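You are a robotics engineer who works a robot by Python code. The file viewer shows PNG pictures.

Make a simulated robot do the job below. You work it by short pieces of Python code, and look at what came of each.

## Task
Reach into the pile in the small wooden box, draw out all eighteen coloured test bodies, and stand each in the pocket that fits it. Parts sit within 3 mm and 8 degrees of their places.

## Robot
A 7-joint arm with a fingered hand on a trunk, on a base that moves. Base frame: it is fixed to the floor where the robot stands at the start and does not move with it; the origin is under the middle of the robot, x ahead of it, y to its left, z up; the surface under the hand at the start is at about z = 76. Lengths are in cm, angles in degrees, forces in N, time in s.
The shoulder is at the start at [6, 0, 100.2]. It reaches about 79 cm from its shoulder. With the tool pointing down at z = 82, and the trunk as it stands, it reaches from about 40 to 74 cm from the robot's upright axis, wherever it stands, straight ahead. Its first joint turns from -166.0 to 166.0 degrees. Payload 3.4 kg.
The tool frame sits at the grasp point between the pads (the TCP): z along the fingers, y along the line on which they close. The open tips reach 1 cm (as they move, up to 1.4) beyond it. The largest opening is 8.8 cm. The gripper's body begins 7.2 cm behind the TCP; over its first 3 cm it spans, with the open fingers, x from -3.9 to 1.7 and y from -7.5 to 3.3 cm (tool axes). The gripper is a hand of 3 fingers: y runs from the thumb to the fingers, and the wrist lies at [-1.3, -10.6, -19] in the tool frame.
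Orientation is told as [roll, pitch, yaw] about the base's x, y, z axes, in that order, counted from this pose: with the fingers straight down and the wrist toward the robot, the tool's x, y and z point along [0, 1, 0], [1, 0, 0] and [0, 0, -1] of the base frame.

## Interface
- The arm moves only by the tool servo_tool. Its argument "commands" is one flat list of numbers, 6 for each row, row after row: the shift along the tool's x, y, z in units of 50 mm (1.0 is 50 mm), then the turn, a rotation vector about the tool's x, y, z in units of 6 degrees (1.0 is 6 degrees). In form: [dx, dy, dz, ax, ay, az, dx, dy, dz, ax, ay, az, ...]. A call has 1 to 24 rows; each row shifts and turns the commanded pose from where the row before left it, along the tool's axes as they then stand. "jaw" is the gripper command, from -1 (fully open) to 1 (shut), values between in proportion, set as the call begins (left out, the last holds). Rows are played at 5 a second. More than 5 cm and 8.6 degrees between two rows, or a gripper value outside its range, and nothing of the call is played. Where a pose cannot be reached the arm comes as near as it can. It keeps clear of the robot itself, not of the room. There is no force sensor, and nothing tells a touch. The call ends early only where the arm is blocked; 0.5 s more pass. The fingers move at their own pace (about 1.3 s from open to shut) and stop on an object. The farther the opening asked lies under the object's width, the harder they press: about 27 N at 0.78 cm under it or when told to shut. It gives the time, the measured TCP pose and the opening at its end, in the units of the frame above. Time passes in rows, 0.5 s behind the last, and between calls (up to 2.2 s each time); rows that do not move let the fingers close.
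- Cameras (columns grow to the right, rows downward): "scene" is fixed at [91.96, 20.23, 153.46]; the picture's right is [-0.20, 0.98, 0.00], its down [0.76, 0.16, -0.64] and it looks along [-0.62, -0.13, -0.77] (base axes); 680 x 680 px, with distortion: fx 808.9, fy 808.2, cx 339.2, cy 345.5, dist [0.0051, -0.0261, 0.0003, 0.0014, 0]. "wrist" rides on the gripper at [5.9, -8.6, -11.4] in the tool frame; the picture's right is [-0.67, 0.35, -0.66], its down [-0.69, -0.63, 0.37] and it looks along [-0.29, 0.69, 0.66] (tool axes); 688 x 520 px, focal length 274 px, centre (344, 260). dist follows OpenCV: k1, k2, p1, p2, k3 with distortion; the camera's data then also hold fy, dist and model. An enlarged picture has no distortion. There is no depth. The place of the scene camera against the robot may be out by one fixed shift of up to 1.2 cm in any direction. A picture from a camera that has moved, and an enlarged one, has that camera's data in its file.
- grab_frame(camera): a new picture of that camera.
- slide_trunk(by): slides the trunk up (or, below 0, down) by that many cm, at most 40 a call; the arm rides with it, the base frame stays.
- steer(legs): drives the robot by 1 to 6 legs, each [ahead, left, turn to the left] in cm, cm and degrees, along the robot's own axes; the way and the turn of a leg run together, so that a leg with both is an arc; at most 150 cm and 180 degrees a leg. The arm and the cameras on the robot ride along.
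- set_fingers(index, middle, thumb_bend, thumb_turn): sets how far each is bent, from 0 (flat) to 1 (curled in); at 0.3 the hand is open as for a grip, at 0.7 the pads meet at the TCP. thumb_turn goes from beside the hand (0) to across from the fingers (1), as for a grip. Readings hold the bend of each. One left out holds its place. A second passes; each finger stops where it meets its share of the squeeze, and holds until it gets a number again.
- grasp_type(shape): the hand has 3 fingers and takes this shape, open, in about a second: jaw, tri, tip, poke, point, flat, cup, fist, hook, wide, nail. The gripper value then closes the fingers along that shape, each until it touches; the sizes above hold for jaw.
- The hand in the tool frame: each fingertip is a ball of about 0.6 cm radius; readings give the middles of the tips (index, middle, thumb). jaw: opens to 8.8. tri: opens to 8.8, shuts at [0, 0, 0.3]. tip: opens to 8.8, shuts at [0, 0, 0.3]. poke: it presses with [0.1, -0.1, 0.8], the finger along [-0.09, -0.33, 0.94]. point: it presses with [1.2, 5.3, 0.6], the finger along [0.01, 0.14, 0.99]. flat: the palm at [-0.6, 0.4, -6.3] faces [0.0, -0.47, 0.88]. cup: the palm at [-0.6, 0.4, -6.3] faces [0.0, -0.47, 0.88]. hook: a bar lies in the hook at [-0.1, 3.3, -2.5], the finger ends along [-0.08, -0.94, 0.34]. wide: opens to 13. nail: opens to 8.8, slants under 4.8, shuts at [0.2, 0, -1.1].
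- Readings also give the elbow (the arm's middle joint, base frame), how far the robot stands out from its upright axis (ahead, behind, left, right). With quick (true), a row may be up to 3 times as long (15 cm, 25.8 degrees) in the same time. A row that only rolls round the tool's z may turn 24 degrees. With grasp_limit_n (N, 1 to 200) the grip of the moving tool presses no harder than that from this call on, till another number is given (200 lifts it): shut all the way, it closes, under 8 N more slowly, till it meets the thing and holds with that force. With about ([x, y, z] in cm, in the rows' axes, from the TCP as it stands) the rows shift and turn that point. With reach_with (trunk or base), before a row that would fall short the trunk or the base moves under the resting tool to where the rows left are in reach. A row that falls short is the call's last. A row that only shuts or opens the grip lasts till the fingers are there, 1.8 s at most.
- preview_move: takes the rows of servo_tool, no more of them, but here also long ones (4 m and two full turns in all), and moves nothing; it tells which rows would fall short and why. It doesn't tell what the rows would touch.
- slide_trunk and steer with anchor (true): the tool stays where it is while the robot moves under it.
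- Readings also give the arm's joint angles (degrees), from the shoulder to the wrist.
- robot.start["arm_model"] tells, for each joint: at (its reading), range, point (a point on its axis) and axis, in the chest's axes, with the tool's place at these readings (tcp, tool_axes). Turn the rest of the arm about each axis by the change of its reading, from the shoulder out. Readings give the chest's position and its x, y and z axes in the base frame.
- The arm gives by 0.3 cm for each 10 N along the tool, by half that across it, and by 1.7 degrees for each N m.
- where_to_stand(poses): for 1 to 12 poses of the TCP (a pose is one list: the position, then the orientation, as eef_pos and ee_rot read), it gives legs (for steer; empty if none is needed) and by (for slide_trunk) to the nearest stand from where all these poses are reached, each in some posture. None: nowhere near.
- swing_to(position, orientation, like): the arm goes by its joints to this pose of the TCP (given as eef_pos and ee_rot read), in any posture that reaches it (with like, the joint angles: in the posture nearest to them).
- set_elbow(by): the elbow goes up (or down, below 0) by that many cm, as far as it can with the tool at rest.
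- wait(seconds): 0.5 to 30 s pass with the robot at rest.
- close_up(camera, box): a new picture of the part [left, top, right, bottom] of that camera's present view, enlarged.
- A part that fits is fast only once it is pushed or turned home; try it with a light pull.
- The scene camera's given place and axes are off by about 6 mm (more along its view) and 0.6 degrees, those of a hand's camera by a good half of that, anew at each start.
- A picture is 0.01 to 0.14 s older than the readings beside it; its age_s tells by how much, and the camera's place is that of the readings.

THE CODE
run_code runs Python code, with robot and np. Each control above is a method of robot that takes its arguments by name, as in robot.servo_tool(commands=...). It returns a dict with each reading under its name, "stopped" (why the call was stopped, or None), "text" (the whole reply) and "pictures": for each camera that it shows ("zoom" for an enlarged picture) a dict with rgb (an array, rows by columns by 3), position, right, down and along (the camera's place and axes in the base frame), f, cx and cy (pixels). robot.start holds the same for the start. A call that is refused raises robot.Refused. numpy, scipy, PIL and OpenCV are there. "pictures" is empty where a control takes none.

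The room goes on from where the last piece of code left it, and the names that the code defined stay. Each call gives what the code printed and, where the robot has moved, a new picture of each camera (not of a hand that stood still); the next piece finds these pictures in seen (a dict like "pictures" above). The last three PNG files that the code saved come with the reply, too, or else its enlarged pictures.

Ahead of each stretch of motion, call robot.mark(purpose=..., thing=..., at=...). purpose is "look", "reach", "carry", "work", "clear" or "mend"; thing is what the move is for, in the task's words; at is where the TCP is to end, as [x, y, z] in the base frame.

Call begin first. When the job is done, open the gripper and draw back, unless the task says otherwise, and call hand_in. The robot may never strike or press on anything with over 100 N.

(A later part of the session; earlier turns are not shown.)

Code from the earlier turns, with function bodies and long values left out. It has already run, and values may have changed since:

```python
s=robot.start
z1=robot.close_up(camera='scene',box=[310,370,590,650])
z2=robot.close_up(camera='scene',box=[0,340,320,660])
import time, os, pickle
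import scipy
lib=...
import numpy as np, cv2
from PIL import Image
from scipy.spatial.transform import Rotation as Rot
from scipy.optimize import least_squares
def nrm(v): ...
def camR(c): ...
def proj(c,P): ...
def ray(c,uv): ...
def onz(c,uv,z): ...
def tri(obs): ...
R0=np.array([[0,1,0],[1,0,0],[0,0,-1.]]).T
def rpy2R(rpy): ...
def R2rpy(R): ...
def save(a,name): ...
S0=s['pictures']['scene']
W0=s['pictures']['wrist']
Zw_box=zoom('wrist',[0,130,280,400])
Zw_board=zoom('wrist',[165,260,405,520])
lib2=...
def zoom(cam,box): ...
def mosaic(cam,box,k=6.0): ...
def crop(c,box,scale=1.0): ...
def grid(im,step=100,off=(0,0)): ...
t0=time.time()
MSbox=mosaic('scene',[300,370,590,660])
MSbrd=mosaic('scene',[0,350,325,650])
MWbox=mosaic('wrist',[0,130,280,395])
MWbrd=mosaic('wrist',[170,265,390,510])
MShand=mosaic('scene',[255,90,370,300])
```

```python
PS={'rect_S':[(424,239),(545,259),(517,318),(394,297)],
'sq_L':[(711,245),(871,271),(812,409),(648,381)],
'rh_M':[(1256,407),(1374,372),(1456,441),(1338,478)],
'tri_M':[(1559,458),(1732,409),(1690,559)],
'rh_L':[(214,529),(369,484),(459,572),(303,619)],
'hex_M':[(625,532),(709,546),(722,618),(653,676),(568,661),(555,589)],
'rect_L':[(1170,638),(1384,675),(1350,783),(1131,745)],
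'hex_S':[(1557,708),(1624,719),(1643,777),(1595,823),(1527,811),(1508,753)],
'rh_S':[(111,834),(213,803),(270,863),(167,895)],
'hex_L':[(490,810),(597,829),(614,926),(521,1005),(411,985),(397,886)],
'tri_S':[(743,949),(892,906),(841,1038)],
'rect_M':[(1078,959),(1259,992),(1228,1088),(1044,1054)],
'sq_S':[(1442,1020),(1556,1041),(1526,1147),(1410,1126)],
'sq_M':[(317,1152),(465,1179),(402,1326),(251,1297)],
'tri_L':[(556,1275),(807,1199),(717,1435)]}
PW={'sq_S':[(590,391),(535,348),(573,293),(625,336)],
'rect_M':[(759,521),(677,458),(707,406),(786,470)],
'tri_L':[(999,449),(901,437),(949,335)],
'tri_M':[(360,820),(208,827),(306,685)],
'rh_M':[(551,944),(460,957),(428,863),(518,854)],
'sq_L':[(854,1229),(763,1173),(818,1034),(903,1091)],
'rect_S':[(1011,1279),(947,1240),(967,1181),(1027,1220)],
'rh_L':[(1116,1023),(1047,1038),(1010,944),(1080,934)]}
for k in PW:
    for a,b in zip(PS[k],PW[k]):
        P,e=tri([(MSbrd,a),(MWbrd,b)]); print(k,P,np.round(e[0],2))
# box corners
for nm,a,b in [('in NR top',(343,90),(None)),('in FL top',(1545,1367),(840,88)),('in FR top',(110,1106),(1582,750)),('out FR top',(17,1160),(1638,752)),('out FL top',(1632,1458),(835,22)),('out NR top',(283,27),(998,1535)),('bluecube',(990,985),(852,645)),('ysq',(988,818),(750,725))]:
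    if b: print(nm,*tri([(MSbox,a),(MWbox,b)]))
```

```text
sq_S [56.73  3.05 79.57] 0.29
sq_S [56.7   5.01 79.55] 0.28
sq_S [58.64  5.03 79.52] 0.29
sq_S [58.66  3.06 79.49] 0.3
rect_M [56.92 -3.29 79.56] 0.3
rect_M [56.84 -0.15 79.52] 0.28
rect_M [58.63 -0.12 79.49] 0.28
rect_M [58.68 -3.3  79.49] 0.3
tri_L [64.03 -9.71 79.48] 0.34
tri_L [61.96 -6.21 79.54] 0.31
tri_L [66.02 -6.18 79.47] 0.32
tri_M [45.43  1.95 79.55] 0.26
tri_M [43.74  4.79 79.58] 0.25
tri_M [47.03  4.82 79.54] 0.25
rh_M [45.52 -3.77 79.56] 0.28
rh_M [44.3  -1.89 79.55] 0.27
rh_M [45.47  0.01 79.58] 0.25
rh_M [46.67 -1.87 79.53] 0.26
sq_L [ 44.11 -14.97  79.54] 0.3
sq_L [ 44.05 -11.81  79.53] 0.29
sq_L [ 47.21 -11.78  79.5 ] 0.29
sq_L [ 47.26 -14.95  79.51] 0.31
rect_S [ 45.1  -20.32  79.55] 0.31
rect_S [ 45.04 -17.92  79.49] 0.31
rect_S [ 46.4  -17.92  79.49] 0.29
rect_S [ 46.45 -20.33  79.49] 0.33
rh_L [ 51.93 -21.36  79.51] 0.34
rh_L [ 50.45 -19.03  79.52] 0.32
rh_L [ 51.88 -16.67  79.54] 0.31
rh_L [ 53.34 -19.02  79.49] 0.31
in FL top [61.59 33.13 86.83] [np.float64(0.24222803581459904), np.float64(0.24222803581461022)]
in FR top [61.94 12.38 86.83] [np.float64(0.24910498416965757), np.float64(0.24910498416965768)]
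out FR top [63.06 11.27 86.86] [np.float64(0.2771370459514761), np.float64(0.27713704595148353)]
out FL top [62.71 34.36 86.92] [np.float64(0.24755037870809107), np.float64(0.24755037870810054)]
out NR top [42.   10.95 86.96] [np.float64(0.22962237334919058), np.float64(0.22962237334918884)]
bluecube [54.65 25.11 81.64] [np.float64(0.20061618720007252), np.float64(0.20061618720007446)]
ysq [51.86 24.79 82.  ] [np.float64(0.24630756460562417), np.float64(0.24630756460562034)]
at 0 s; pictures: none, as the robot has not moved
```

```python
lib3 = r'''
from scipy.ndimage import map_coordinates, gaussian_filter1d
def rv(w): return Rot.from_rotvec(np.asarray(w,float)).as_matrix()
def rz(a): return rv([0,0,np.radians(a)])
def ry(a): return rv([0,np.radians(a),0])
def rx(a): return rv([np.radians(a),0,0])
def poly(shape,d):
    # counter-clockwise outline, centre at centroid
    if shape=='cyl': a=np.arange(16)*np.pi/8+(d[1] if len(d)>1 else 0); return d[0]*np.c_[np.cos(a),np.sin(a)]
    if shape=='hex': a=np.arange(6)*np.pi/3+np.pi/6; return d[0]*np.c_[np.cos(a),np.sin(a)]
    if shape=='tri': a=np.arange(3)*2*np.pi/3-np.pi/2; return d[0]*np.c_[np.cos(a),np.sin(a)]
    if shape=='sq': h=d[0]/2; return np.array([[h,h],[-h,h],[-h,-h],[h,-h]])
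    if shape=='rect': a,b=d[0]/2,d[1]/2; return np.array([[b,a],[-b,a],[-b,-a],[b,-a]])
    if shape=='rh': a,b=d[0]/2,d[1]/2; return np.array([[b,0],[0,a],[-b,0],[0,-a]])
def setpose(c,R,p):
    o=dict(c); o.update(right=R[:,0].copy(),down=R[:,1].copy(),along=R[:,2].copy(),position=np.array(p,float)); return o
def corr(c,d):
    # d: rotation vector and shift in the camera's own axes
    R=camR(c); return setpose(c,R@rv(d[:3]),c['position']+R@np.asarray(d[3:6]))
def prep(c,sig=1.0):
    if 'F' not in c: c['F']=cv2.GaussianBlur(c['rgb'].astype(np.float32),(0,0),sig)
    return c['F']
def profiles(c,uv,n,rng,step=0.5,tang=2):
    F=prep(c); s=np.arange(-rng,rng+1e-6,step); t=np.stack([-n[:,1],n[:,0]],1)
    acc=0
    for o in (-tang,0,tang):
        pts=(uv+o*t)[:,None,:]+s[None,:,None]*n[:,None,:]
        acc=acc+cv2.remap(F,pts[...,0].astype(np.float32),pts[...,1].astype(np.float32),cv2.INTER_LINEAR,borderMode=cv2.BORDER_REPLICATE)
    return s,acc/3
def edge_search(c,uv,n,rng,step=0.5,prior=None):
    s,pr=profiles(c,uv,n,rng,step)
    g=np.linalg.norm(np.gradient(pr,axis=1),axis=2)/step
    gw=g if prior is None else g*np.exp(-0.5*(s/prior)**2)[None]
    i=np.clip(gw.argmax(1),1,len(s)-2); r=np.arange(len(uv))
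    a,b,cc=g[r,i-1],g[r,i],g[r,i+1]; den=a-2*b+cc
    off=np.clip(np.where(den<-1e-9,0.5*(a-cc)/np.where(den<-1e-9,den,-1),0),-1,1)
    return s[i]+off*step,b,pr,i
def inimg(c,uv,m=5):
    H,W=c['rgb'].shape[:2]; return (uv[:,0]>m)&(uv[:,0]<W-m)&(uv[:,1]>m)&(uv[:,1]<H-m)
'''
open('lib3.py','w').write(lib3); exec(lib3)
ZB=79.52
init={}
for k,pts in PS.items():
    P=onz(MSbrd,np.array(pts,float),ZB); c=P.mean(0)
    e=np.linalg.norm(P-np.roll(P,1,0),axis=1); r=np.linalg.norm(P-c,axis=1)
    print(k,c,e,r)
    sh=k.split('_')[0]
    d={'sq':[e.mean()],'rect':[e.max(),e.min()],'rh':[2*r.max(),2*r.min()],'tri':[r.mean()],'hex':[r.mean()]}[sh]
    init[k]=(c[:2],d)
for k,cen,pe in [('cyl_L',(1056,376),(1153,360)),('cyl_S',(946,657),(1009,647)),('cyl_M',(1035,1368),(1126,1350))]:
    c=onz(MSbrd,np.array(cen,float),ZB); r=np.linalg.norm(onz(MSbrd,np.array(pe,float),ZB)-c); init[k]=(c[:2],[r]); print(k,c,r)
print(onz(MSbrd,np.array([(376,108),(1881,351),(1532,1688)],float),ZB))
```

```text
rect_S [ 45.57 -19.45  79.52] [1.38 2.43 1.39 2.45] [1.4  1.4  1.41 1.4 ]
sq_L [ 45.5  -13.69  79.52] [3.18 3.18 3.19 3.2 ] [2.25 2.25 2.26 2.25]
rh_M [45.38 -2.17 79.52] [2.27 2.25 2.24 2.24] [1.91 1.19 1.9  1.2 ]
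tri_M [45.32  3.59 79.52] [3.31 3.3  3.31] [1.91 1.91 1.91]
rh_L [ 51.72 -19.37  79.52] [2.79 2.77 2.77 2.76] [2.36 1.46 2.35 1.46]
hex_M [ 51.67 -13.6   79.52] [1.59 1.6  1.59 1.57 1.59 1.58] [1.59 1.6  1.57 1.59 1.58 1.58]
rect_L [51.53 -2.09 79.52] [2.22 3.94 2.21 3.97] [2.27 2.26 2.28 2.27]
hex_S [51.47  3.66 79.52] [1.21 1.21 1.23 1.2  1.21 1.22] [1.21 1.21 1.21 1.22 1.21 1.22]
rh_S [ 57.89 -19.28  79.52] [1.72 1.73 1.72 1.73] [1.46 0.91 1.47 0.91]
hex_L [ 57.83 -13.53  79.52] [1.96 1.96 1.98 1.96 1.97 1.98] [1.97 1.97 1.97 1.97 1.97 1.97]
tri_S [57.76 -7.78 79.52] [2.54 2.54 2.52] [1.47 1.46 1.46]
rect_M [57.69 -2.01 79.52] [1.8  3.19 1.79 3.2 ] [1.83 1.83 1.84 1.83]
sq_S [57.63  3.74 79.52] [1.97 1.98 1.95 1.98] [1.39 1.39 1.39 1.39]
sq_M [ 63.98 -13.45  79.52] [2.58 2.58 2.59 2.59] [1.82 1.83 1.83 1.83]
tri_L [63.92 -7.7  79.52] [4.08 4.07 4.08] [2.35 2.35 2.36]
cyl_L [45.47 -7.92 79.52] 1.7910289276755451
cyl_S [51.62 -7.85 79.52] 1.108199928180533
cyl_M [63.87 -1.93 79.52] 1.4510119021129215
[[ 42.13 -22.86  79.52]
 [ 41.83   6.92  79.52]
 [ 67.22   7.22  79.52]]
at 0 s; pictures: none, as the robot has not moved
```

```python
lib4 = r'''
def pocket_pts(B,k,z=None):
    c,d=B['pk'][k]; sh=k.split('_')[0]
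    q=(poly(sh,d)+c); P=np.c_[q,np.zeros(len(q))]@rz(B['yaw']).T+B['o']
    if z is not None: P[:,2]=z
    return P
def pocket_c(B,k):
    c,d=B['pk'][k]; return rz(B['yaw'])@np.r_[c,0]+B['o']
def board_samples(B,n=5):
    ids=[];A=[];T=[]
    for k in B['pk']:
        P=pocket_pts(B,k); m=len(P)
        ts=[0.5] if m==16 else np.linspace(0.18,0.82,n)
        for i in range(m):
            for t in ts:
                ids.append((k,i,t)); a,b=P[i],P[(i+1)%m]; A.append(a+(b-a)*t); T.append(nrm(b-a))
    return ids,np.array(A),np.array(T)
def edge2d(c,A,T):
    uv=proj(c,A); t=proj(c,A+0.01*T)-uv; t/=np.linalg.norm(t,axis=1,keepdims=True)
    return uv,np.stack([t[:,1],-t[:,0]],1)
def board_meas(c,B,rng,skip=(),prior=None):
    ids,A,T=board_samples(B); 
    front=((A-c['position'])@c['along'])>3
    uv,n=edge2d(c,A,T); ok=front&inimg(c,uv,rng+8)&np.array([i[0] not in skip for i in ids])
    idx=np.where(ok)[0]
    if len(idx)==0: return idx,np.zeros((0,2)),np.zeros((0,2))
    s,g,pr,ii=edge_search(c,uv[idx],n[idx],rng,prior=prior)
    m=uv[idx]+s[:,None]*n[idx]
    # the outer side must be board grey
    out3=np.cross(T[idx],[0,0,1.]); sg=np.sign(((proj(c,A[idx]+0.02*out3)-uv[idx])*n[idx]).sum(1))
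    F=prep(c)
    def col(q): return cv2.remap(F,q[:,0:1].astype(np.float32),q[:,1:2].astype(np.float32),cv2.INTER_LINEAR)[:,0]
    co=col(m+4*sg[:,None]*n[idx]); ci=col(m-4*sg[:,None]*n[idx])
    lum=co.mean(1); good=(g>4)&(co[:,2]>co[:,0]-3)&(co[:,2]<co[:,0]*1.35+4)&(np.abs(co[:,1]-(co[:,0]+co[:,2])/2)<7)&(lum>55)&(lum<150)&(np.ptp(ci,axis=1)<18)
    return idx[good],m[good],n[idx][good]
'''
open('lib4.py','w').write(lib4); exec(lib4)
yaw0=0.58; o0=np.array([54.7,-7.85,ZB])
B={'o':o0,'yaw':-yaw0,'pk':{}}
# sign of yaw from the columns
v=init['sq_M'][0]-init['sq_L'][0]; B['yaw']=np.degrees(np.arctan2(v[1],v[0])); print(B['yaw'])
for k,(c,d) in init.items():
    cc=(rz(B['yaw']).T@(np.r_[c,ZB]-o0))[:2]; B['pk'][k]=(cc,list(d)+([0.0] if k.startswith('cyl') else []))
def overlay_board(c,B,im=None):
    im=c['rgb'].copy() if im is None else im
    for k in B['pk']:
        P=pocket_pts(B,k)
        if (((P-c['position'])@c['along'])>3).all():
            cv2.polylines(im,[np.round(proj(c,P)*16).astype(np.int32)],True,(0,255,0),1,cv2.LINE_AA,4)
    return im
im=overlay_board(MSbrd,B); save(im[200:760,850:1800],'a.png')
```

```text
0.7501866227022822
at 0 s; pictures: a.png
```

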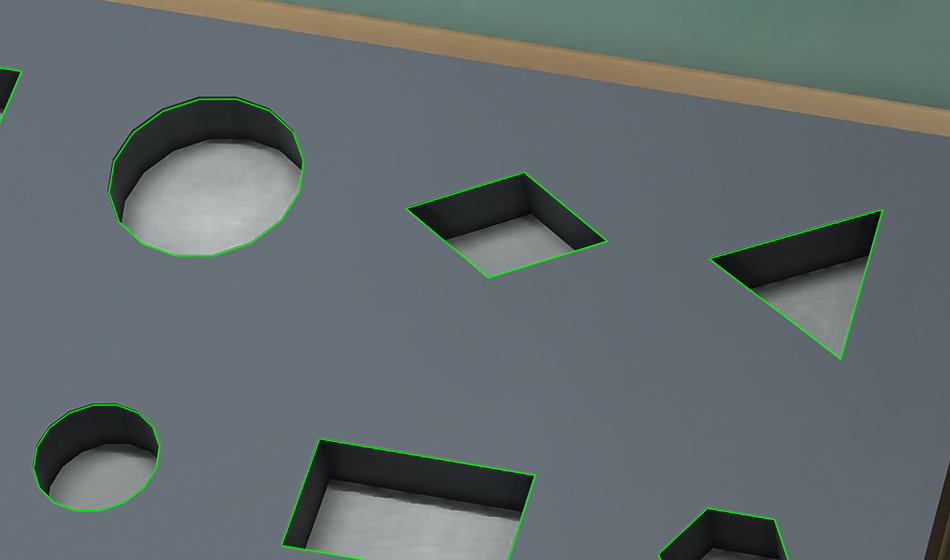

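```python
from scipy.sparse import lil_matrix
keys=list(B['pk'])
def packB(B): return np.concatenate([B['o'],[B['yaw']]]+[np.r_[B['pk'][k][0],B['pk'][k][1][:1] if k.startswith('cyl') else B['pk'][k][1]] for k in keys])
def unpackB(x):
    o={'o':x[:3].copy(),'yaw':x[3],'pk':{}}; i=4
    for k in keys:
        nd=2 if k.split('_')[0] in('rect','rh') else 1
        o['pk'][k]=(x[i:i+2].copy(),list(x[i+2:i+2+nd])); i+=2+nd
    return o,i
# first the wrist pose from hand-read corners
def r0(d):
    c=corr(MWbrd,d); r=[]
    for k in PW:
        r+=list((proj(c,onz(MSbrd,np.array(PS[k],float),ZB))-np.array(PW[k])).ravel())
    return np.array(r)
o=least_squares(r0,np.zeros(6)); print(np.degrees(o.x[:3]),o.x[3:],np.abs(o.fun).max())
dW=o.x; dS=np.zeros(6)
for it,rng in enumerate((6,3,3)):
    cS=corr(MSbrd,dS); cW=corr(MWbrd,dW)
    mS=board_meas(cS,B,rng); mW=board_meas(cW,B,rng,skip=('cyl_S','tri_S','hex_L','sq_M'))
    xb=packB(B)
    def res(x):
        Bq,i=unpackB(x[12:]); ids,A,T=board_samples(Bq); r=[]
        for c,m in ((corr(MSbrd,x[:6]),mS),(corr(MWbrd,x[6:12]),mW)):
            r.append(((proj(c,A[m[0]])-m[1])*m[2]).sum(1)/0.4)
        r.append(x[:3]/np.radians(0.4)); r.append(x[3:6]/0.7); r.append(x[6:9]/np.radians(0.25)); r.append(x[9:12]/0.25)
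        r.append(np.mean([Bq['pk'][k][0] for k in keys[:]],0)*10-np.mean([B['pk'][k][0] for k in keys[:]],0)*10)
        return np.concatenate(r)
    o=least_squares(res,np.r_[dS,dW,xb],loss='soft_l1',x_scale='jac',max_nfev=30)
    dS,dW=o.x[:6],o.x[6:12]; B,_=unpackB(o.x[12:])
    n1,n2=len(mS[0]),len(mW[0])
    print(n1,n2,np.std(o.fun[:n1])*.4,np.std(o.fun[n1:n1+n2])*.4,np.degrees(dS[:3]),dS[3:],np.degrees(dW[:3]),dW[3:],B['o'],B['yaw'])
for k in keys: print(k,np.round(B['pk'][k][0],3),np.round(B['pk'][k][1],3))
```

```text
[-0.37  0.21  0.08] [ 0.31  0.08 -0.1 ] 2.0230208819743893
360 270 0.3537515276373765 0.38218452084694504 [-0.16 -0.09 -0.18] [ 0.32 -0.03 -0.04] [-0.18  0.25 -0.08] [0.02 0.02 0.02] [54.88 -7.62 79.34] 0.8824791860457654
359 272 0.1952359988262573 0.4292870551804455 [-0.16 -0.1  -0.18] [ 0.32 -0.03 -0.04] [-0.18  0.24 -0.08] [0.02 0.02 0.02] [54.88 -7.63 79.33] 0.8736783228038207
359 272 0.1955184000597494 0.43595943973352747 [-0.16 -0.1  -0.18] [ 0.32 -0.02 -0.04] [-0.18  0.24 -0.08] [0.02 0.02 0.02] [54.88 -7.62 79.34] 0.8737276900064056
rect_S [ -9.26 -11.49] [2.43 1.39]
sq_L [-9.26 -5.72] [3.2]
rh_M [-9.25  5.8 ] [3.82 2.39]
tri_M [-9.25 11.56] [1.92]
rh_L [ -3.1  -11.48] [4.72 2.95]
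hex_M [-3.1  -5.72] [1.59]
rect_L [-3.1  5.8] [3.96 2.23]
hex_S [-3.1  11.56] [1.21]
rh_S [  3.06 -11.48] [2.94 1.83]
hex_L [ 3.06 -5.72] [1.97]
tri_S [3.06 0.04] [1.48]
rect_M [3.06 5.8 ] [3.2  1.81]
sq_S [ 3.06 11.56] [1.98]
sq_M [ 9.22 -5.72] [2.59]
tri_L [9.22 0.04] [2.36]
cyl_L [-9.26  0.04] [1.81]
cyl_S [-3.1   0.04] [1.11]
cyl_M [9.22 5.8 ] [1.46]
at 0 s; pictures: none, as the robot has not moved
```

```python
a=crop(MSbox,(860,680,1180,1060),1.6)['rgb']; b=crop(MWbox,(560,560,880,940),1.6)['rgb']; c_=crop(MSbox,(200,700,520,1080),1.6)['rgb']
save(np.hstack([a,b,c_]),'a.png')
```

```text
at 0 s; pictures: a.png
```

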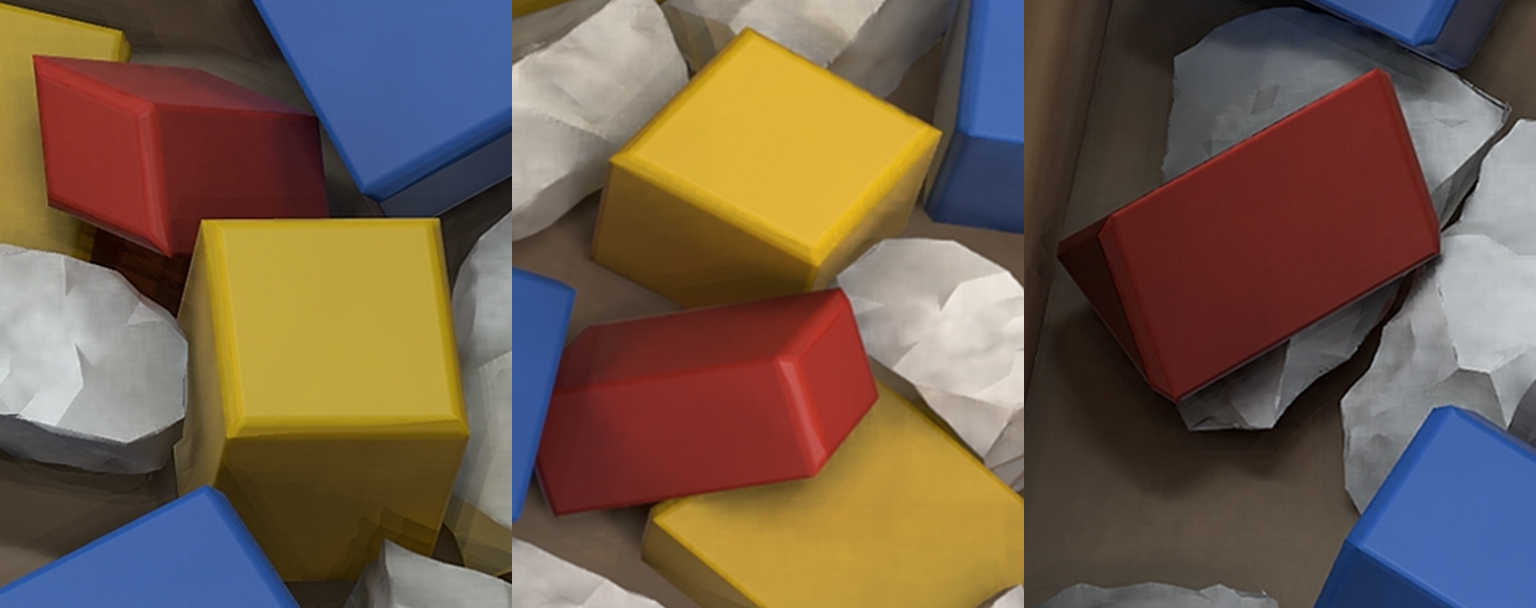

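```python
lib5 = r'''
from scipy.spatial import ConvexHull
def inset(P,c):
    n=len(P); out=[]
    for i in range(n):
        a,b,d=P[i-1],P[i],P[(i+1)%n]; t1=nrm(b-a); t2=nrm(d-b)
        n1=np.array([-t1[1],t1[0]]); n2=np.array([-t2[1],t2[0]])
        out.append(b+c*(n1+n2)/(1+n1@n2))
    return np.array(out)
GP={'clr':0.15,'H':3.5,'ch':0.15}
class Model:
    def __init__(s,name,clr=None,H=None,ch=None):
        s.name=name; s.shape=name.split('_')[0]; s.col={'S':'red','M':'yellow','L':'blue'}[name[-1]]
        clr=GP['clr'] if clr is None else clr; s.H=H=GP['H'] if H is None else H; ch=GP['ch'] if ch is None else ch
        s.P=P=inset(poly(s.shape,B['pk'][name][1][:1] if s.shape=='cyl' else B['pk'][name][1]),clr); Q=inset(P,ch); n=s.n=len(P)
        s.V=np.vstack([np.c_[Q,np.full(n,-H/2)],np.c_[P,np.full(n,-H/2+ch)],np.c_[P,np.full(n,H/2-ch)],np.c_[Q,np.full(n,H/2)]])
        s.corn=np.vstack([(s.V[:n]+3*s.V[n:2*n])/4,(3*s.V[2*n:3*n]+s.V[3*n:])/4])
        F=[list(range(n))[::-1],list(range(3*n,4*n))]
        for r in range(3):
            for i in range(n): F.append([r*n+i,r*n+(i+1)%n,(r+1)*n+(i+1)%n,(r+1)*n+i])
        s.F=F; s.N=np.array([nrm(np.cross(s.V[f[1]]-s.V[f[0]],s.V[f[2]]-s.V[f[1]])) for f in F]); s.D=np.array([s.N[i]@s.V[f[0]] for i,f in enumerate(F)])
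        E={}
        for i,f in enumerate(F):
            for a,b in zip(f,f[1:]+f[:1]): E.setdefault((min(a,b),max(a,b)),[]).append(i)
        s.E=np.array(list(E)); s.EF=np.array(list(E.values())); s.side=(s.E[:,0]>=n)&(s.E[:,0]<2*n)&(s.E[:,1]>=2*n)
        k={'cyl':16,'hex':6,'tri':3,'sq':4,'rect':2,'rh':2}[s.shape]; s.k=k
        fl=ry(180) if s.shape=='tri' else rx(180)
        s.sym=[rz(360*i/k) for i in range(k)]; s.sym+= [fl@r for r in s.sym]
    def sdf(s,p):
        return (p@s.N.T-s.D).max(-1)
def colmask(rgb,col):
    f=rgb.astype(np.float32); r,g,b=f[...,0],f[...,1],f[...,2]
    if col=='red': return (r>1.75*g)&(r>1.6*b)&(r>28)&(g<1.6*b+8)
    if col=='yellow': return (g>2.0*b+4)&(g>0.62*r)&(r>g)&(r>35)
    if col=='blue': return (b>1.7*r+3)&(b>1.3*g)&(b>22)
def body_edges(M,R,p,c,ds=0.15,inner=True):
    e=R.T@(c['position']-p); fr=(M.N@e-M.D)>0
    f1,f2=fr[M.EF[:,0]],fr[M.EF[:,1]]; sil=f1^f2; inn=f1&f2&M.side&(M.shape!='cyl')&inner
    out=[]
    for j in np.where(sil|inn)[0]:
        a,b=M.V[M.E[j,0]],M.V[M.E[j,1]]; L=np.linalg.norm(b-a); m=max(1,int(L/ds))
        if L<0.2: continue
        for t in (np.arange(m)+0.5)/m:
            if m>3 and (t*L<0.08 or (1-t)*L<0.08): continue
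            out.append((j,t,sil[j]))
    return np.array(out)
def edge_xyz(M,S):
    j=S[:,0].astype(int); a,b=M.V[M.E[j,0]],M.V[M.E[j,1]]; T=b-a
    return a+T*S[:,1:2],T/np.linalg.norm(T,axis=1,keepdims=True)
def body_meas(M,R,p,c,rng,occ=None):
    # rng in cm
    S=body_edges(M,R,p,c); A,T=edge_xyz(M,S); A=A@R.T+p; T=T@R.T
    ppc=c['f']/max(((p-c['position'])@c['along']),1)
    uv,n=edge2d(c,A,T); n*=np.sign(((uv-proj(c,p))*n).sum(1))[:,None]
    rp=max(3,rng*ppc); ok=inimg(c,uv,4)
    if occ is not None: ok&=~occ(c,A)
    S,uv,n=S[ok],uv[ok],n[ok]
    if len(S)==0: return S,uv,n,np.zeros(0),ppc
    step=0.5 if rp<12 else 1.0
    s,pr=profiles(c,uv,n,np.ceil(rp)+4,step); k=int(3/step)
    g=np.linalg.norm(np.gradient(pr,axis=1),axis=2)/step; m=colmask(pr,M.col)
    ins=np.roll(m,k,1); outs=np.roll(m,-k,1); val=np.abs(s)<=rp
    sil=S[:,2]>0; lum=pr.max(2)+25
    w=np.where(sil[:,None],ins*np.where(outs,0.35,1.0),ins*outs*1.0)*val[None]
    pk=(g>=np.roll(g,1,1))&(g>=np.roll(g,-1,1))
    sc=np.minimum(g/lum*100,12)*w*pk*np.exp(-0.5*(s/rp)**2*1.5)[None]
    i=np.clip(sc.argmax(1),1,len(s)-2); r=np.arange(len(S))
    a,b,cc=g[r,i-1],g[r,i],g[r,i+1]; den=np.minimum(a-2*b+cc,-1e-6); off=np.clip(0.5*(a-cc)/den,-1,1)
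    d=s[i]+off*step; good=sc[r,i]>0.8
    wt=np.where(sil,1.0,0.5)*np.clip(sc[r,i]/4,0.3,1)
    return S[good],(uv+d[:,None]*n)[good],n[good],wt[good],ppc
def refine(M,R,p,views,rngs=(0.3,0.15,0.08,0.05),occ=None,prior=(1.0,30),free=False,full=False):
    R00,p00=R,p
    for rng in rngs:
        ms=[body_meas(M,R,p,c,rng,occ) for c in views]
        def res(x):
            Mq=Model(M.name,x[6],x[7]) if free else M
            Rq=rv(x[:3])@R; pq=p+x[3:6]; r=[]
            for c,(S,uv,n,wt,ppc) in zip(views,ms):
                if len(S): r.append(((proj(c,edge_xyz(Mq,S)[0]@Rq.T+pq)-uv)*n).sum(1)/ppc*wt)
            r.append((pq-p00)/prior[0]*0.02); r.append(Rot.from_matrix(Rq@R00.T).as_rotvec()/np.radians(prior[1])*0.02)
            return np.concatenate(r)
        x0=np.zeros(6)
        if free: x0=np.r_[x0,getattr(M,'clr',GP['clr']),M.H]
        o=least_squares(res,x0,loss='cauchy',f_scale=max(rng/4,0.012),max_nfev=25)
        R=rv(o.x[:3])@R; p=p+o.x[3:6]
        if free: M=Model(M.name,o.x[6],o.x[7]); M.clr=o.x[6]
    r=o.fun[:-6]; tot=[len(body_edges(M,R,p,c)) for c in views]; i=0; inl=[]
    for m,t in zip(ms,tot):
        k=len(m[0]); inl.append(round(float((np.abs(r[i:i+k]/np.maximum(m[3],1e-6))<0.03).sum()/t),2)); i+=k
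    info={'inl':inl,'med':round(float(np.median(np.abs(r))),4) if len(r) else 9}
    if free: info['clr']=round(o.x[6],3); info['H']=round(o.x[7],3)
    if full:
        J=o.jac; info['sd']=np.sqrt(np.diag(np.linalg.inv(J.T@J)))*0.02
    return R,p,info
def clickfit(M,obs,p0=None,n=60,seed=0):
    # obs: list of (view, pixel list); the pixels are corners of the body, in any order
    if p0 is None:
        p0=tri([(c,np.mean(px,0)) for c,px in obs])[0] if len(obs)>1 else onz(obs[0][0],np.mean(obs[0][1],0),80.0)
    best=[]
    for R in Rot.random(n,random_state=seed).as_matrix():
        def res(x):
            V=M.corn@(rv(x[:3])@R).T+x[3:]; r=[]
            for c,px in obs:
                d=np.array(px,float)[:,None]-proj(c,V)[None]; j=(d**2).sum(2).argmin(1)
                r.append(d[np.arange(len(px)),j].ravel()/c['f']*np.linalg.norm(c['position']-p0))
            r.append((x[3:]-p0)*0.02)
            return np.concatenate(r)
        o=least_squares(res,np.r_[0,0,0,p0],max_nfev=25,loss='soft_l1',f_scale=0.15)
        best.append((o.cost,rv(o.x[:3])@R,o.x[3:]))
    best.sort(key=lambda b:b[0]); return best
def axis2R(a):
    a=nrm(a); x=np.cross(a,[0,0,1.]); x=nrm(x) if np.linalg.norm(x)>1e-3 else np.array([1.,0,0]); return np.stack([x,np.cross(a,x),a],1)
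def draw_body(im,c,M,R,p,col=(0,255,0),label=True):
    e=R.T@(c['position']-p); fr=(M.N@e-M.D)>0; f1,f2=fr[M.EF[:,0]],fr[M.EF[:,1]]
    V=M.V@R.T+p
    if (((V-c['position'])@c['along'])<1).any(): return im
    uv=np.round(proj(c,V)*16).astype(int)
    ring=((M.E[:,0]<M.n)&(M.E[:,1]<M.n))|((M.E[:,0]>=3*M.n))
    for j in np.where((f1^f2)|(f1&f2&((M.side&(M.shape!='cyl'))|ring)))[0]:
        cv2.line(im,tuple(int(v) for v in uv[M.E[j,0]]),tuple(int(v) for v in uv[M.E[j,1]]),col,1,cv2.LINE_AA,4)
    if label:
        q=proj(c,p); cv2.putText(im,M.name,(int(q[0])-20,int(q[1])),0,0.45,(255,255,255),1,cv2.LINE_AA)
    return im
'''
open('lib5.py','w').write(lib5); exec(lib5)
VS=corr(MSbox,dS); VW=corr(MWbox,dW)
CL={'sq_M':([(988,818),(1136,818),(1153,952),(1002,953),(972,985)],[(708,578),(827,642),(750,732),(622,660),(610,722)]),
'rh_S':([(881,716),(955,742),(966,839),(890,808),(1060,752),(985,722)],[(768,741),(788,808),(748,856),(728,783),(585,882),(606,763)]),
'tri_S':([(421,744),(459,858),(291,949),(245,842),(222,857)],[(1122,965),(1276,963),(1301,993),(1277,1052),(1123,1060),(1137,997)]),
'hex_M':([(552,352),(630,375),(650,428),(620,590),(555,612),(456,542),(488,378),(520,527),(603,543)],[(928,1046),(993,1081),(1022,1130),(890,1263),(752,1187),(852,1222),(895,1052)]),
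'rh_L':([(340,533),(517,612),(475,742),(450,728),(272,642)],[(1090,1035),(1177,1155),(1068,1226),(997,1082)]),
'rect_L':([(1183,524),(1287,695),(1093,803),(992,630)],[(355,669),(599,742),(560,890),(303,826),(244,868),(500,925)]),
'rect_M':([(755,660),(940,700)],[(643,885),(908,895),(775,985)]),
'hex_L':([(465,954),(650,1062),(590,1155),(405,1045),(362,1125)],[(1208,706),(1300,825),(1215,850),(1130,735),(1086,772),(1172,897)]),
'tri_L':([(741,1119)],[(1229,630),(1090,678),(1028,660)]),
'sq_L':([(990,985),(1097,1135),(915,1232),(812,1075),(800,1160)],[(858,525),(1033,560),(1025,670),(838,645),(820,695),(1000,715)]),
'tri_M':([(1235,1177),(1438,1282)],[(690,320),(833,314),(910,435),(785,458),(797,495)]),
'rect_S':([(1348,1137),(1489,1192),(1466,1260),(1318,1212)],[(605,313),(667,299),(739,385),(685,402)]),
'rh_M':([(1357,926),(1476,972),(1230,1135)],[(383,460),(468,548),(487,615),(660,550)])}
pose={}
for k in ['sq_M','rh_S','tri_S','hex_M','rect_L','hex_L','sq_L']:
    M=Model(k); b=clickfit(M,[(VS,CL[k][0]),(VW,CL[k][1])],n=30)
    R,p,info=refine(M,b[0][1],b[0][2],[VS,VW],free=True,rngs=(0.4,0.3,0.15,0.08,0.05)); pose[k]=(R,p); print(k,np.round([x[0] for x in b[:4]],3),p,R[:,2],info)
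```

```text
sq_M [0.23 0.23 0.26 0.3 ] [52.85 26.28 80.13] [ 0.01 -0.02  1.  ] {'inl': [0.49, 0.51], 'med': 0.0077, 'clr': np.float64(0.113), 'H': np.float64(3.741)}
rh_S [0.16 0.16 0.16 0.16] [50.34 24.63 80.09] [-0.46  0.56 -0.69] {'inl': [0.65, 0.79], 'med': 0.0066, 'clr': np.float64(0.07), 'H': np.float64(3.588)}
tri_S [0.13 0.13 0.13 0.13] [53.76 14.33 80.54] [ 0.69 -0.72  0.01] {'inl': [0.8, 0.9], 'med': 0.0059, 'clr': np.float64(0.076), 'H': np.float64(3.596)}
hex_M [0.12 0.12 0.12 0.12] [47.03 16.75 81.76] [1.   0.01 0.  ] {'inl': [0.83, 0.65], 'med': 0.0031, 'clr': np.float64(0.068), 'H': np.float64(3.609)}
rect_L [0.09 0.09 0.1  0.1 ] [47.89 27.07 80.65] [-0.7  -0.62  0.35] {'inl': [0.93, 0.26], 'med': 0.0046, 'clr': np.float64(0.104), 'H': np.float64(3.471)}
hex_L [0.08 0.09 0.09 0.25] [57.54 17.95 80.11] [-0.35 -0.93  0.08] {'inl': [0.63, 0.62], 'med': 0.0041, 'clr': np.float64(0.167), 'H': np.float64(3.656)}
sq_L [0.12 0.12 0.49 0.5 ] [56.89 24.85 79.94] [ 0.63 -0.78  0.01] {'inl': [0.35, 0.77], 'med': 0.0046, 'clr': np.float64(0.078), 'H': np.float64(3.568)}
at 0 s; pictures: none, as the robot has not moved
```

```python
GP.update(clr=0.075,H=3.6)
MD={k:Model(k) for k in keys}
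def fit_clicks(k,obs,views,n=40,top=5,p0=None):
    M=MD[k]; b=clickfit(M,obs,n=n,p0=p0); cand=[]
    for cst,R,p in b:
        if len(cand)>=top or cst>b[0][0]*3+0.1: break
        if any(np.linalg.norm(p-q)<0.1 and min(Rot.from_matrix(R.T@Q@sy).magnitude() for sy in M.sym)<0.1 for Q,q in cand): continue
        cand.append((R,p))
    out=[refine(M,R,p,views) for R,p in cand]
    out.sort(key=lambda o:-sum(o[2]['inl'])); print(k,round(b[0][0],3),out[0][1],out[0][0][:,2],[o[2]['inl'] for o in out],out[0][2]['med'])
    return out[0][:2]
for k in CL: pose[k]=fit_clicks(k,[(VS,CL[k][0]),(VW,CL[k][1])],[VS,VW],n=30)
def fit_cyl(k,e1,e2,views):
    a=tri(e1)[0]; b=tri(e2)[0]; print(np.linalg.norm(a-b))
    R,p,info=refine(MD[k],axis2R(a-b),(a+b)/2,views,rngs=(0.6,0.4,0.3,0.15,0.08,0.05)); print(k,p,R[:,2],info); return R,p
pose['cyl_S']=fit_cyl('cyl_S',[(VS,(705,888)),(VW,(980,845))],[(VS,(622,725)),(VW,(950,975))],[VS,VW])
pose['cyl_M']=fit_cyl('cyl_M',[(VS,(1022,425)),(VW,(380,982))],[(VS,(1118,520)),(VW,(275,940))],[VS,VW])
pose['cyl_L']=fit_cyl('cyl_L',[(VS,(385,505)),(VW,(985,1275))],[(VS,(425,345)),(VW,(860,1400))],[VS,VW])
pose['sq_S']=fit_clicks('sq_S',[(VW,[(931,379),(1019,490),(945,520),(1003,527),(950,540)])],[VW],p0=onz(VW,np.array([945,460.]),79.3))
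pose['hex_S']=fit_clicks('hex_S',[(VW,[(763,1208),(722,1258),(712,1252),(778,1283)])],[VW,VS],p0=onz(VW,np.array([800,1260.]),79.3))
def show(views,poses,name='a.png',scale=0.55,ks=None):
    ims=[]
    for v in views:
        c=crop(v,(0,0,v['rgb'].shape[1],v['rgb'].shape[0]),scale); im=c['rgb'].copy()
        for k,(R,p) in poses.items():
            if ks is None or k in ks: draw_body(im,c,MD[k],R,p)
        ims.append(im)
    H=max(i.shape[0] for i in ims); save(np.hstack([np.pad(i,((0,H-i.shape[0]),(0,0),(0,0))) for i in ims]),name)
show([crop(VS,(150,250,1550,1450)),crop(VW,(150,250,1400,1450))],pose,scale=0.7)
```

```text
sq_M 0.146 [52.86 26.24 80.13] [-0.    0.01 -1.  ] [[0.48, 0.44], [0.6, 0.3], [0.28, 0.56], [0.34, 0.35], [0.24, 0.32]] 0.0051
rh_S 0.024 [50.33 24.62 80.09] [-0.46  0.56 -0.69] [[0.66, 0.76]] 0.0074
tri_S 0.025 [53.75 14.32 80.55] [ 0.69 -0.72  0.01] [[0.8, 0.91]] 0.0053
hex_M 0.033 [47.03 16.75 81.77] [-1.   -0.01  0.01] [[0.83, 0.67]] 0.0045
rh_L 0.051 [49.27 14.66 79.56] [0.28 0.96 0.01] [[0.54, 0.57], [0.49, 0.23], [0.37, 0.12]] 0.0044
rect_L 0.011 [47.82 27.22 80.24] [-0.79 -0.59  0.16] [[0.57, 0.51], [0.69, 0.29], [0.78, 0.16]] 0.0044
rect_M 0.025 [50.51 22.21 79.37] [ 0.86 -0.04 -0.51] [[0.32, 0.18], [0.32, 0.16], [0.18, 0.25], [0.18, 0.07], [0.03, 0.22]] 0.0068
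hex_L 0.055 [57.64 17.92 80.17] [ 0.35  0.94 -0.08] [[0.56, 0.58], [0.57, 0.57]] 0.0062
tri_L 0.002 [58.51 21.88 84.19] [ 0.54 -0.01 -0.84] [[0.22, 0.16], [0.06, 0.15], [0.04, 0.08], [0.02, 0.09], [0.05, 0.05]] 0.0017
sq_L 0.04 [56.9  24.88 79.89] [ 0.63 -0.77  0.  ] [[0.35, 0.7]] 0.0043
tri_M 0.049 [58.87 30.52 80.12] [-0.32 -0.95  0.  ] [[0.5, 0.48], [0.36, 0.2], [0.04, 0.51]] 0.0042
rect_S 0.072 [56.58 32.09 80.23] [ 0.5  -0.15  0.85] [[0.81, 0.16], [0.34, 0.48], [0.09, 0.32], [0.34, 0.06], [0.12, 0.08]] 0.0045
rh_M 0.041 [53.57 31.26 79.29] [ 0.98 -0.19  0.  ] [[0.39, 0.24]] 0.0064
3.1817684505685726
cyl_S [52.07 19.46 80.47] [0.83 0.56 0.02] {'inl': [0.96, 0.87], 'med': 0.0046}
3.067827016473245
cyl_M [44.43 25.48 80.9 ] [ 0.04 -0.57  0.82] {'inl': [0.58, 0.42], 'med': 0.0056}
3.176239517541207
cyl_L [45.28 13.89 80.07] [ 1.   -0.02 -0.  ] {'inl': [0.49, 0.33], 'med': 0.0053}
sq_S 0.075 [60.53 28.   79.2 ] [-0.22 -0.97 -0.01] [[0.67], [0.55], [0.54], [0.29], [0.28]] 0.0021
hex_S 0.021 [45.61 16.68 78.69] [ 0.41 -0.01 -0.91] [[0.21, 0.04], [0.1, 0.02], [0.11, 0.0], [0.07, 0.01], [0.07, 0.0]] 0.0012
at 0 s; pictures: a.png
```

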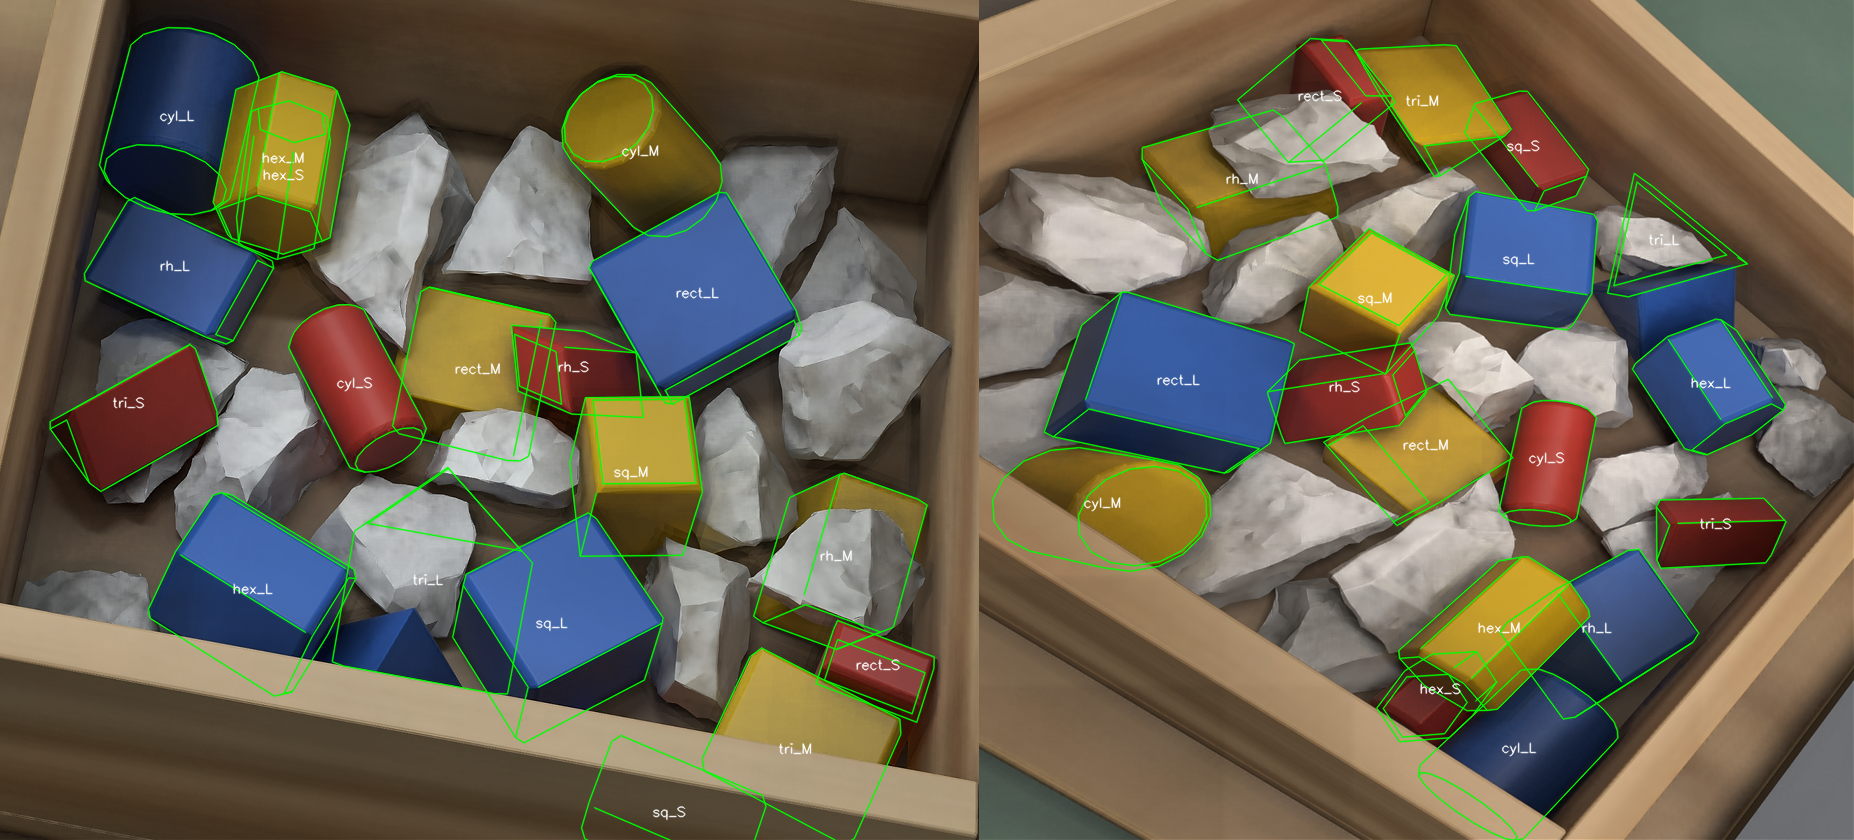

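```python
cS=corr(S0,dS); cW=corr(W0,dW)
for nm,a,b in [('in FL top',(1545,1367),(840,88)),('in FR top',(110,1106),(1582,750)),('out FR top',(17,1160),(1638,752)),('out FL top',(1632,1458),(835,22)),('out NR top',(283,27),(998,1535)),('in NR top',(343,90),(988,1438))]:
    print(nm,*tri([(VS,a),(VW,b)]))
zr=86.75
print('rim',onz(VS,np.array([(283,27),(343,90),(1573,281),(1645,237),(1632,1458),(1545,1367),(110,1106),(17,1160)],float),zr))
print('floor',onz(VS,np.array([(1473,541),(650,410)],float),78.33),onz(VW,np.array([(787,302),(1445,857)],float),78.33))
bS=corr(MSbrd,dS); bW=corr(MWbrd,dW)
# pocket depth from vertical edge
for top,bot in [((711,245),(724,289)),((317,1152),(339,1189)),((1442,1020),(1450,1058))]:
    P=onz(bS,np.array(top,float),B['o'][2]); zs=np.linspace(0,2,201); e=np.linalg.norm(proj(bS,P-np.c_[0*zs,0*zs,zs])-np.array(bot),axis=1); print('depth',zs[e.argmin()],e.min())
print('board',onz(bS,np.array([(376,108),(1881,351),(1532,1688)],float),B['o'][2]))
print('table left edge',onz(VS,np.array([(1665,180),(1645,1700)],float),76.0),onz(VW,np.array([(935,102),(1165,0)],float),76.0))
print('table near edge',onz(VS,np.array([(530,2),(1660,178)],float),76.0))
print('base plate',tri([(bS,(380,86)),(bW,(1010,1437))]), onz(bS,np.array([(380,86),(1950,333),(0,1575),(1120,1798)],float),77.3))
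z=zoom('scene',[440,0,680,420]); save(z['rgb'],'a.png'); Zwall=corr(z,dS)
z=zoom('wrist',[0,0,420,260]); save(z['rgb'],'b.png'); Zwall2=corr(z,dW)
z=zoom('scene',[260,0,480,150]); save(z['rgb'],'c.png'); Zcam=corr(z,dS)
```

```text
in FL top [61.7  33.19 86.68] [np.float64(0.026286749561610506), np.float64(0.026286749561608504)]
in FR top [62.04 12.38 86.7 ] [np.float64(0.03258347308931858), np.float64(0.03258347308932511)]
out FR top [63.15 11.26 86.73] [np.float64(0.008875049985925384), np.float64(0.008875049985923708)]
out FL top [62.82 34.42 86.77] [np.float64(0.02484330773127778), np.float64(0.024843307731270723)]
out NR top [42.03 10.93 86.74] [np.float64(0.005021467978282249), np.float64(0.0050214679782828115)]
in NR top [43.11 12.16 86.69] [np.float64(0.03572351420022362), np.float64(0.03572351420022555)]
rim [[42.04 10.93 86.75]
 [43.15 12.2  86.75]
 [42.81 32.94 86.75]
 [41.66 34.09 86.75]
 [62.8  34.44 86.75]
 [61.72 33.2  86.75]
 [62.06 12.42 86.75]
 [63.16 11.28 86.75]]
floor [[42.7  32.95 78.33]
 [42.99 18.05 78.33]] [[61.81 33.17 78.33]
 [62.1  12.41 78.33]]
depth 1.4000000000000001 2.590586411911288
depth 1.3800000000000001 0.6837916651863415
depth 1.3900000000000001 0.3032204661091747
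board [[ 42.39 -22.66  79.34]
 [ 41.95   7.14  79.34]
 [ 67.35   7.52  79.34]]
table left edge [[32.11 36.62 76.  ]
 [62.01 36.99 76.  ]] [[71.09 37.19 76.  ]
 [80.43 37.34 76.  ]]
table near edge [[32.36 14.13 76.  ]
 [32.08 36.52 76.  ]]
base plate (array([ 42.19, -22.36,  79.46]), [np.float64(0.3487358435421003), np.float64(0.34873584354210435)]) [[ 40.49 -24.    77.3 ]
 [ 39.9    7.97  77.3 ]
 [ 69.97 -17.32  77.3 ]
 [ 69.65   1.36  77.3 ]]
at 0 s; pictures: a.png, b.png, c.png
```

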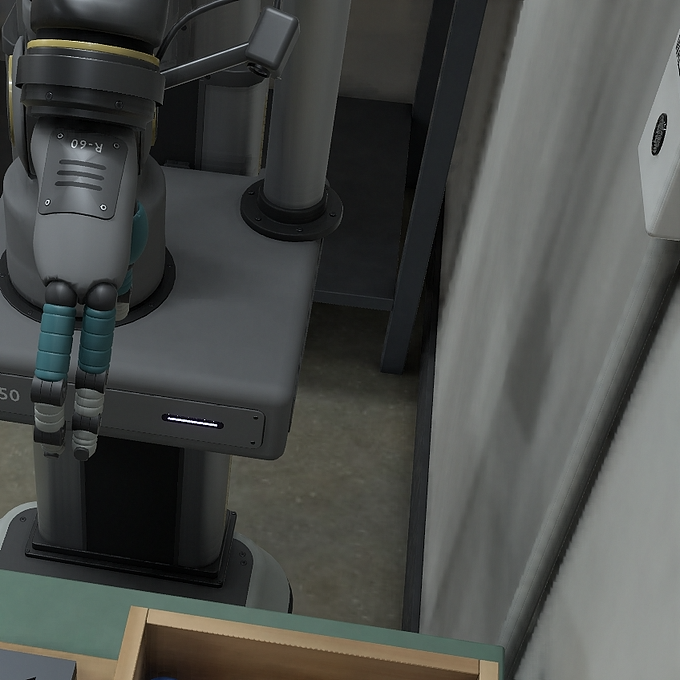

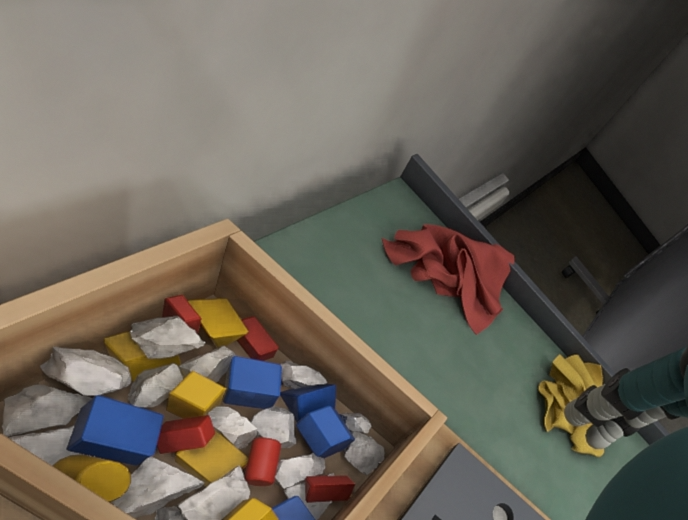

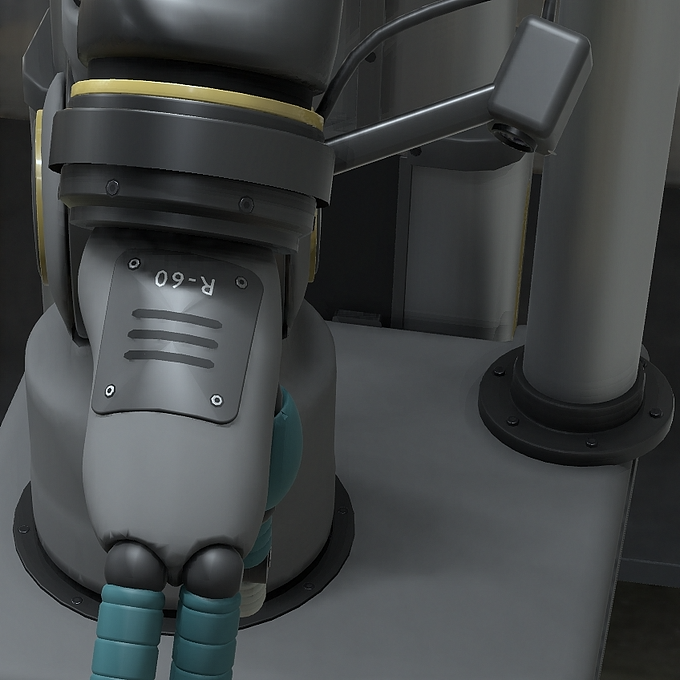

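```python
print('wall foot',onz(Zwall,np.array([(403,630),(422,360)],float),0.0), onz(Zwall,np.array([(420,630),(436,360)],float),8.0))
print(onz(Zwall2,np.array([(500,222),(585,152)],float),0.0))
def ony(c,uv,y):
    d=ray(c,np.array(uv,float)); t=(y-c['position'][1])/d[...,1]; return c['position']+d*t[...,None]
for y in (37,39,41): print(y,ony(Zwall,[(520,650),(670,260),(645,230),(640,140),(678,40)],y).round(0).tolist())
print('cam px',proj(Zcam,cW['position']))
AM=s['arm_model']
lib6 = r'''
Q0=np.array(AM['at']); JP=np.array(AM['point']); JA=np.array([nrm(a) for a in AM['axis']]); JR=np.array(AM['range'])
TP0=np.array(AM['tcp']); TR0=np.array(AM['tool_axes']).T
_K=np.array([[[0,-a[2],a[1]],[a[2],0,-a[0]],[-a[1],a[0],0]] for a in JA]); _K2=_K@_K
def fk(q,chest):
    R=np.eye(3); t=np.array(chest,float); P=[];A=[]
    d=np.radians(np.asarray(q)-Q0); sn,cs=np.sin(d),1-np.cos(d)
    for i in range(7):
        P.append(R@JP[i]+t); A.append(R@JA[i])
        Ri=np.eye(3)+sn[i]*_K[i]+cs[i]*_K2[i]; t=t+R@(JP[i]-Ri@JP[i]); R=R@Ri
    return R@TR0,R@TP0+t,np.array(P),np.array(A)
def rlog(R):
    v=np.array([R[2,1]-R[1,2],R[0,2]-R[2,0],R[1,0]-R[0,1]])/2; s_=np.linalg.norm(v); c=(np.trace(R)-1)/2
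    if s_<1e-6: return v if c>0 else Rot.from_matrix(R).as_rotvec()
    return v/s_*np.arctan2(s_,c)
def ik(R,p,q,chest,it=60,qref=None,margin=4):
    q=np.array(q,float); lo,hi=JR[:,0]+margin,JR[:,1]-margin
    for k in range(it):
        Rq,pq,P,A=fk(q,chest); e=np.r_[(p-pq)/20,rlog(R@Rq.T)]
        if np.abs(e).max()<1e-3 and k>0: break
        J=np.vstack([np.cross(A,pq-P).T/20,A.T])
        u=(q-(lo+hi)/2)/((hi-lo)/2); w=1/(1+3*u**8)
        for _ in range(2):
            Jw=J*w; dq=w*(J.T@np.linalg.solve(Jw@J.T+0.003*np.eye(6),e))
            bad=((q<=lo+1e-6)&(dq<0))|((q>=hi-1e-6)&(dq>0))
            if not bad.any(): break
            w=np.where(bad,1e-6,w)
        m=np.abs(dq).max(); dq*=min(1,0.35/max(m,1e-9)); q=np.clip(q+np.degrees(dq),lo,hi)
    Rq,pq,P,A=fk(q,chest)
    return q,np.linalg.norm(p-pq),np.degrees(np.linalg.norm(rlog(R@Rq.T))),P
'''
open('lib6.py','w').write(lib6); exec(lib6)
CH=np.array(s['chest position'])
print(fk(Q0,CH)[:2])
# which yaws are reached with the fingers down
for pos in [(52,22,80.5),(54,-8,81)]:
  for dz in (0,10,-10):
    q=Q0.copy(); out=[]
    for sg in (1,-1):
        q=Q0.copy()
        for yaw in range(0,241,20):
            q,ep,er,P=ik(rpy2R([0,0,sg*yaw]),np.array(pos,float),q,CH+[0,0,dz])
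            if ep>0.1 or er>0.5: break
            last=(sg*yaw,q.round(0).tolist())
        out.append(last)
    print(pos,dz,out)
```

```text
wall foot [[-26.64  38.01   0.  ]
 [-85.66  37.14   0.  ]] [[-20.94  39.39   8.  ]
 [-76.89  38.52   8.  ]]
[[230.11  39.71   0.  ]
 [365.45  44.53   0.  ]]
37 [[35.0, 37.0, 80.0], [33.0, 37.0, 112.0], [26.0, 37.0, 108.0], [18.0, 37.0, 109.0], [18.0, 37.0, 115.0]]
39 [[28.0, 39.0, 71.0], [26.0, 39.0, 106.0], [18.0, 39.0, 103.0], [9.0, 39.0, 103.0], [9.0, 39.0, 111.0]]
41 [[21.0, 41.0, 62.0], [19.0, 41.0, 101.0], [10.0, 41.0, 97.0], [-0.0, 41.0, 98.0], [0.0, 41.0, 106.0]]
cam px [521.58 136.8 ]
(array([[-0.,  1., -0.],
       [ 1.,  0.,  0.],
       [ 0., -0., -1.]]), array([ 45.62,   9.7 , 110.37]))
(52, 22, 80.5) 0 [(140, [-2.0, 89.0, 81.0, 26.0, -47.0, 101.0, -109.0]), (-100, [-37.0, 74.0, -6.0, 31.0, -20.0, 101.0, 135.0])]
(52, 22, 80.5) 10 [(120, [-32.0, 82.0, -41.0, 47.0, -102.0, -85.0, 50.0]), (-80, [-38.0, 74.0, -2.0, 50.0, -32.0, 77.0, 130.0])]
(52, 22, 80.5) -10 [(120, [11.0, 69.0, 69.0, 49.0, -24.0, 87.0, -87.0]), (-80, [-38.0, 52.0, -1.0, 52.0, -32.0, 94.0, 120.0])]
(54, -8, 81) 0 [(120, [28.0, 76.0, 39.0, 33.0, -10.0, 101.0, -128.0]), (-140, [-25.0, 85.0, -80.0, 47.0, 47.0, 103.0, 116.0])]
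(54, -8, 81) 10 [(120, [24.0, 97.0, 67.0, 14.0, -41.0, 102.0, -131.0]), (-140, [-21.0, 97.0, -78.0, 39.0, 54.0, 98.0, 123.0])]
(54, -8, 81) -10 [(100, [23.0, 54.0, 8.0, 48.0, 26.0, 96.0, -119.0]), (-140, [-19.0, 69.0, -62.0, 40.0, 24.0, 110.0, 119.0])]
at 0 s; pictures: none, as the robot has not moved
```

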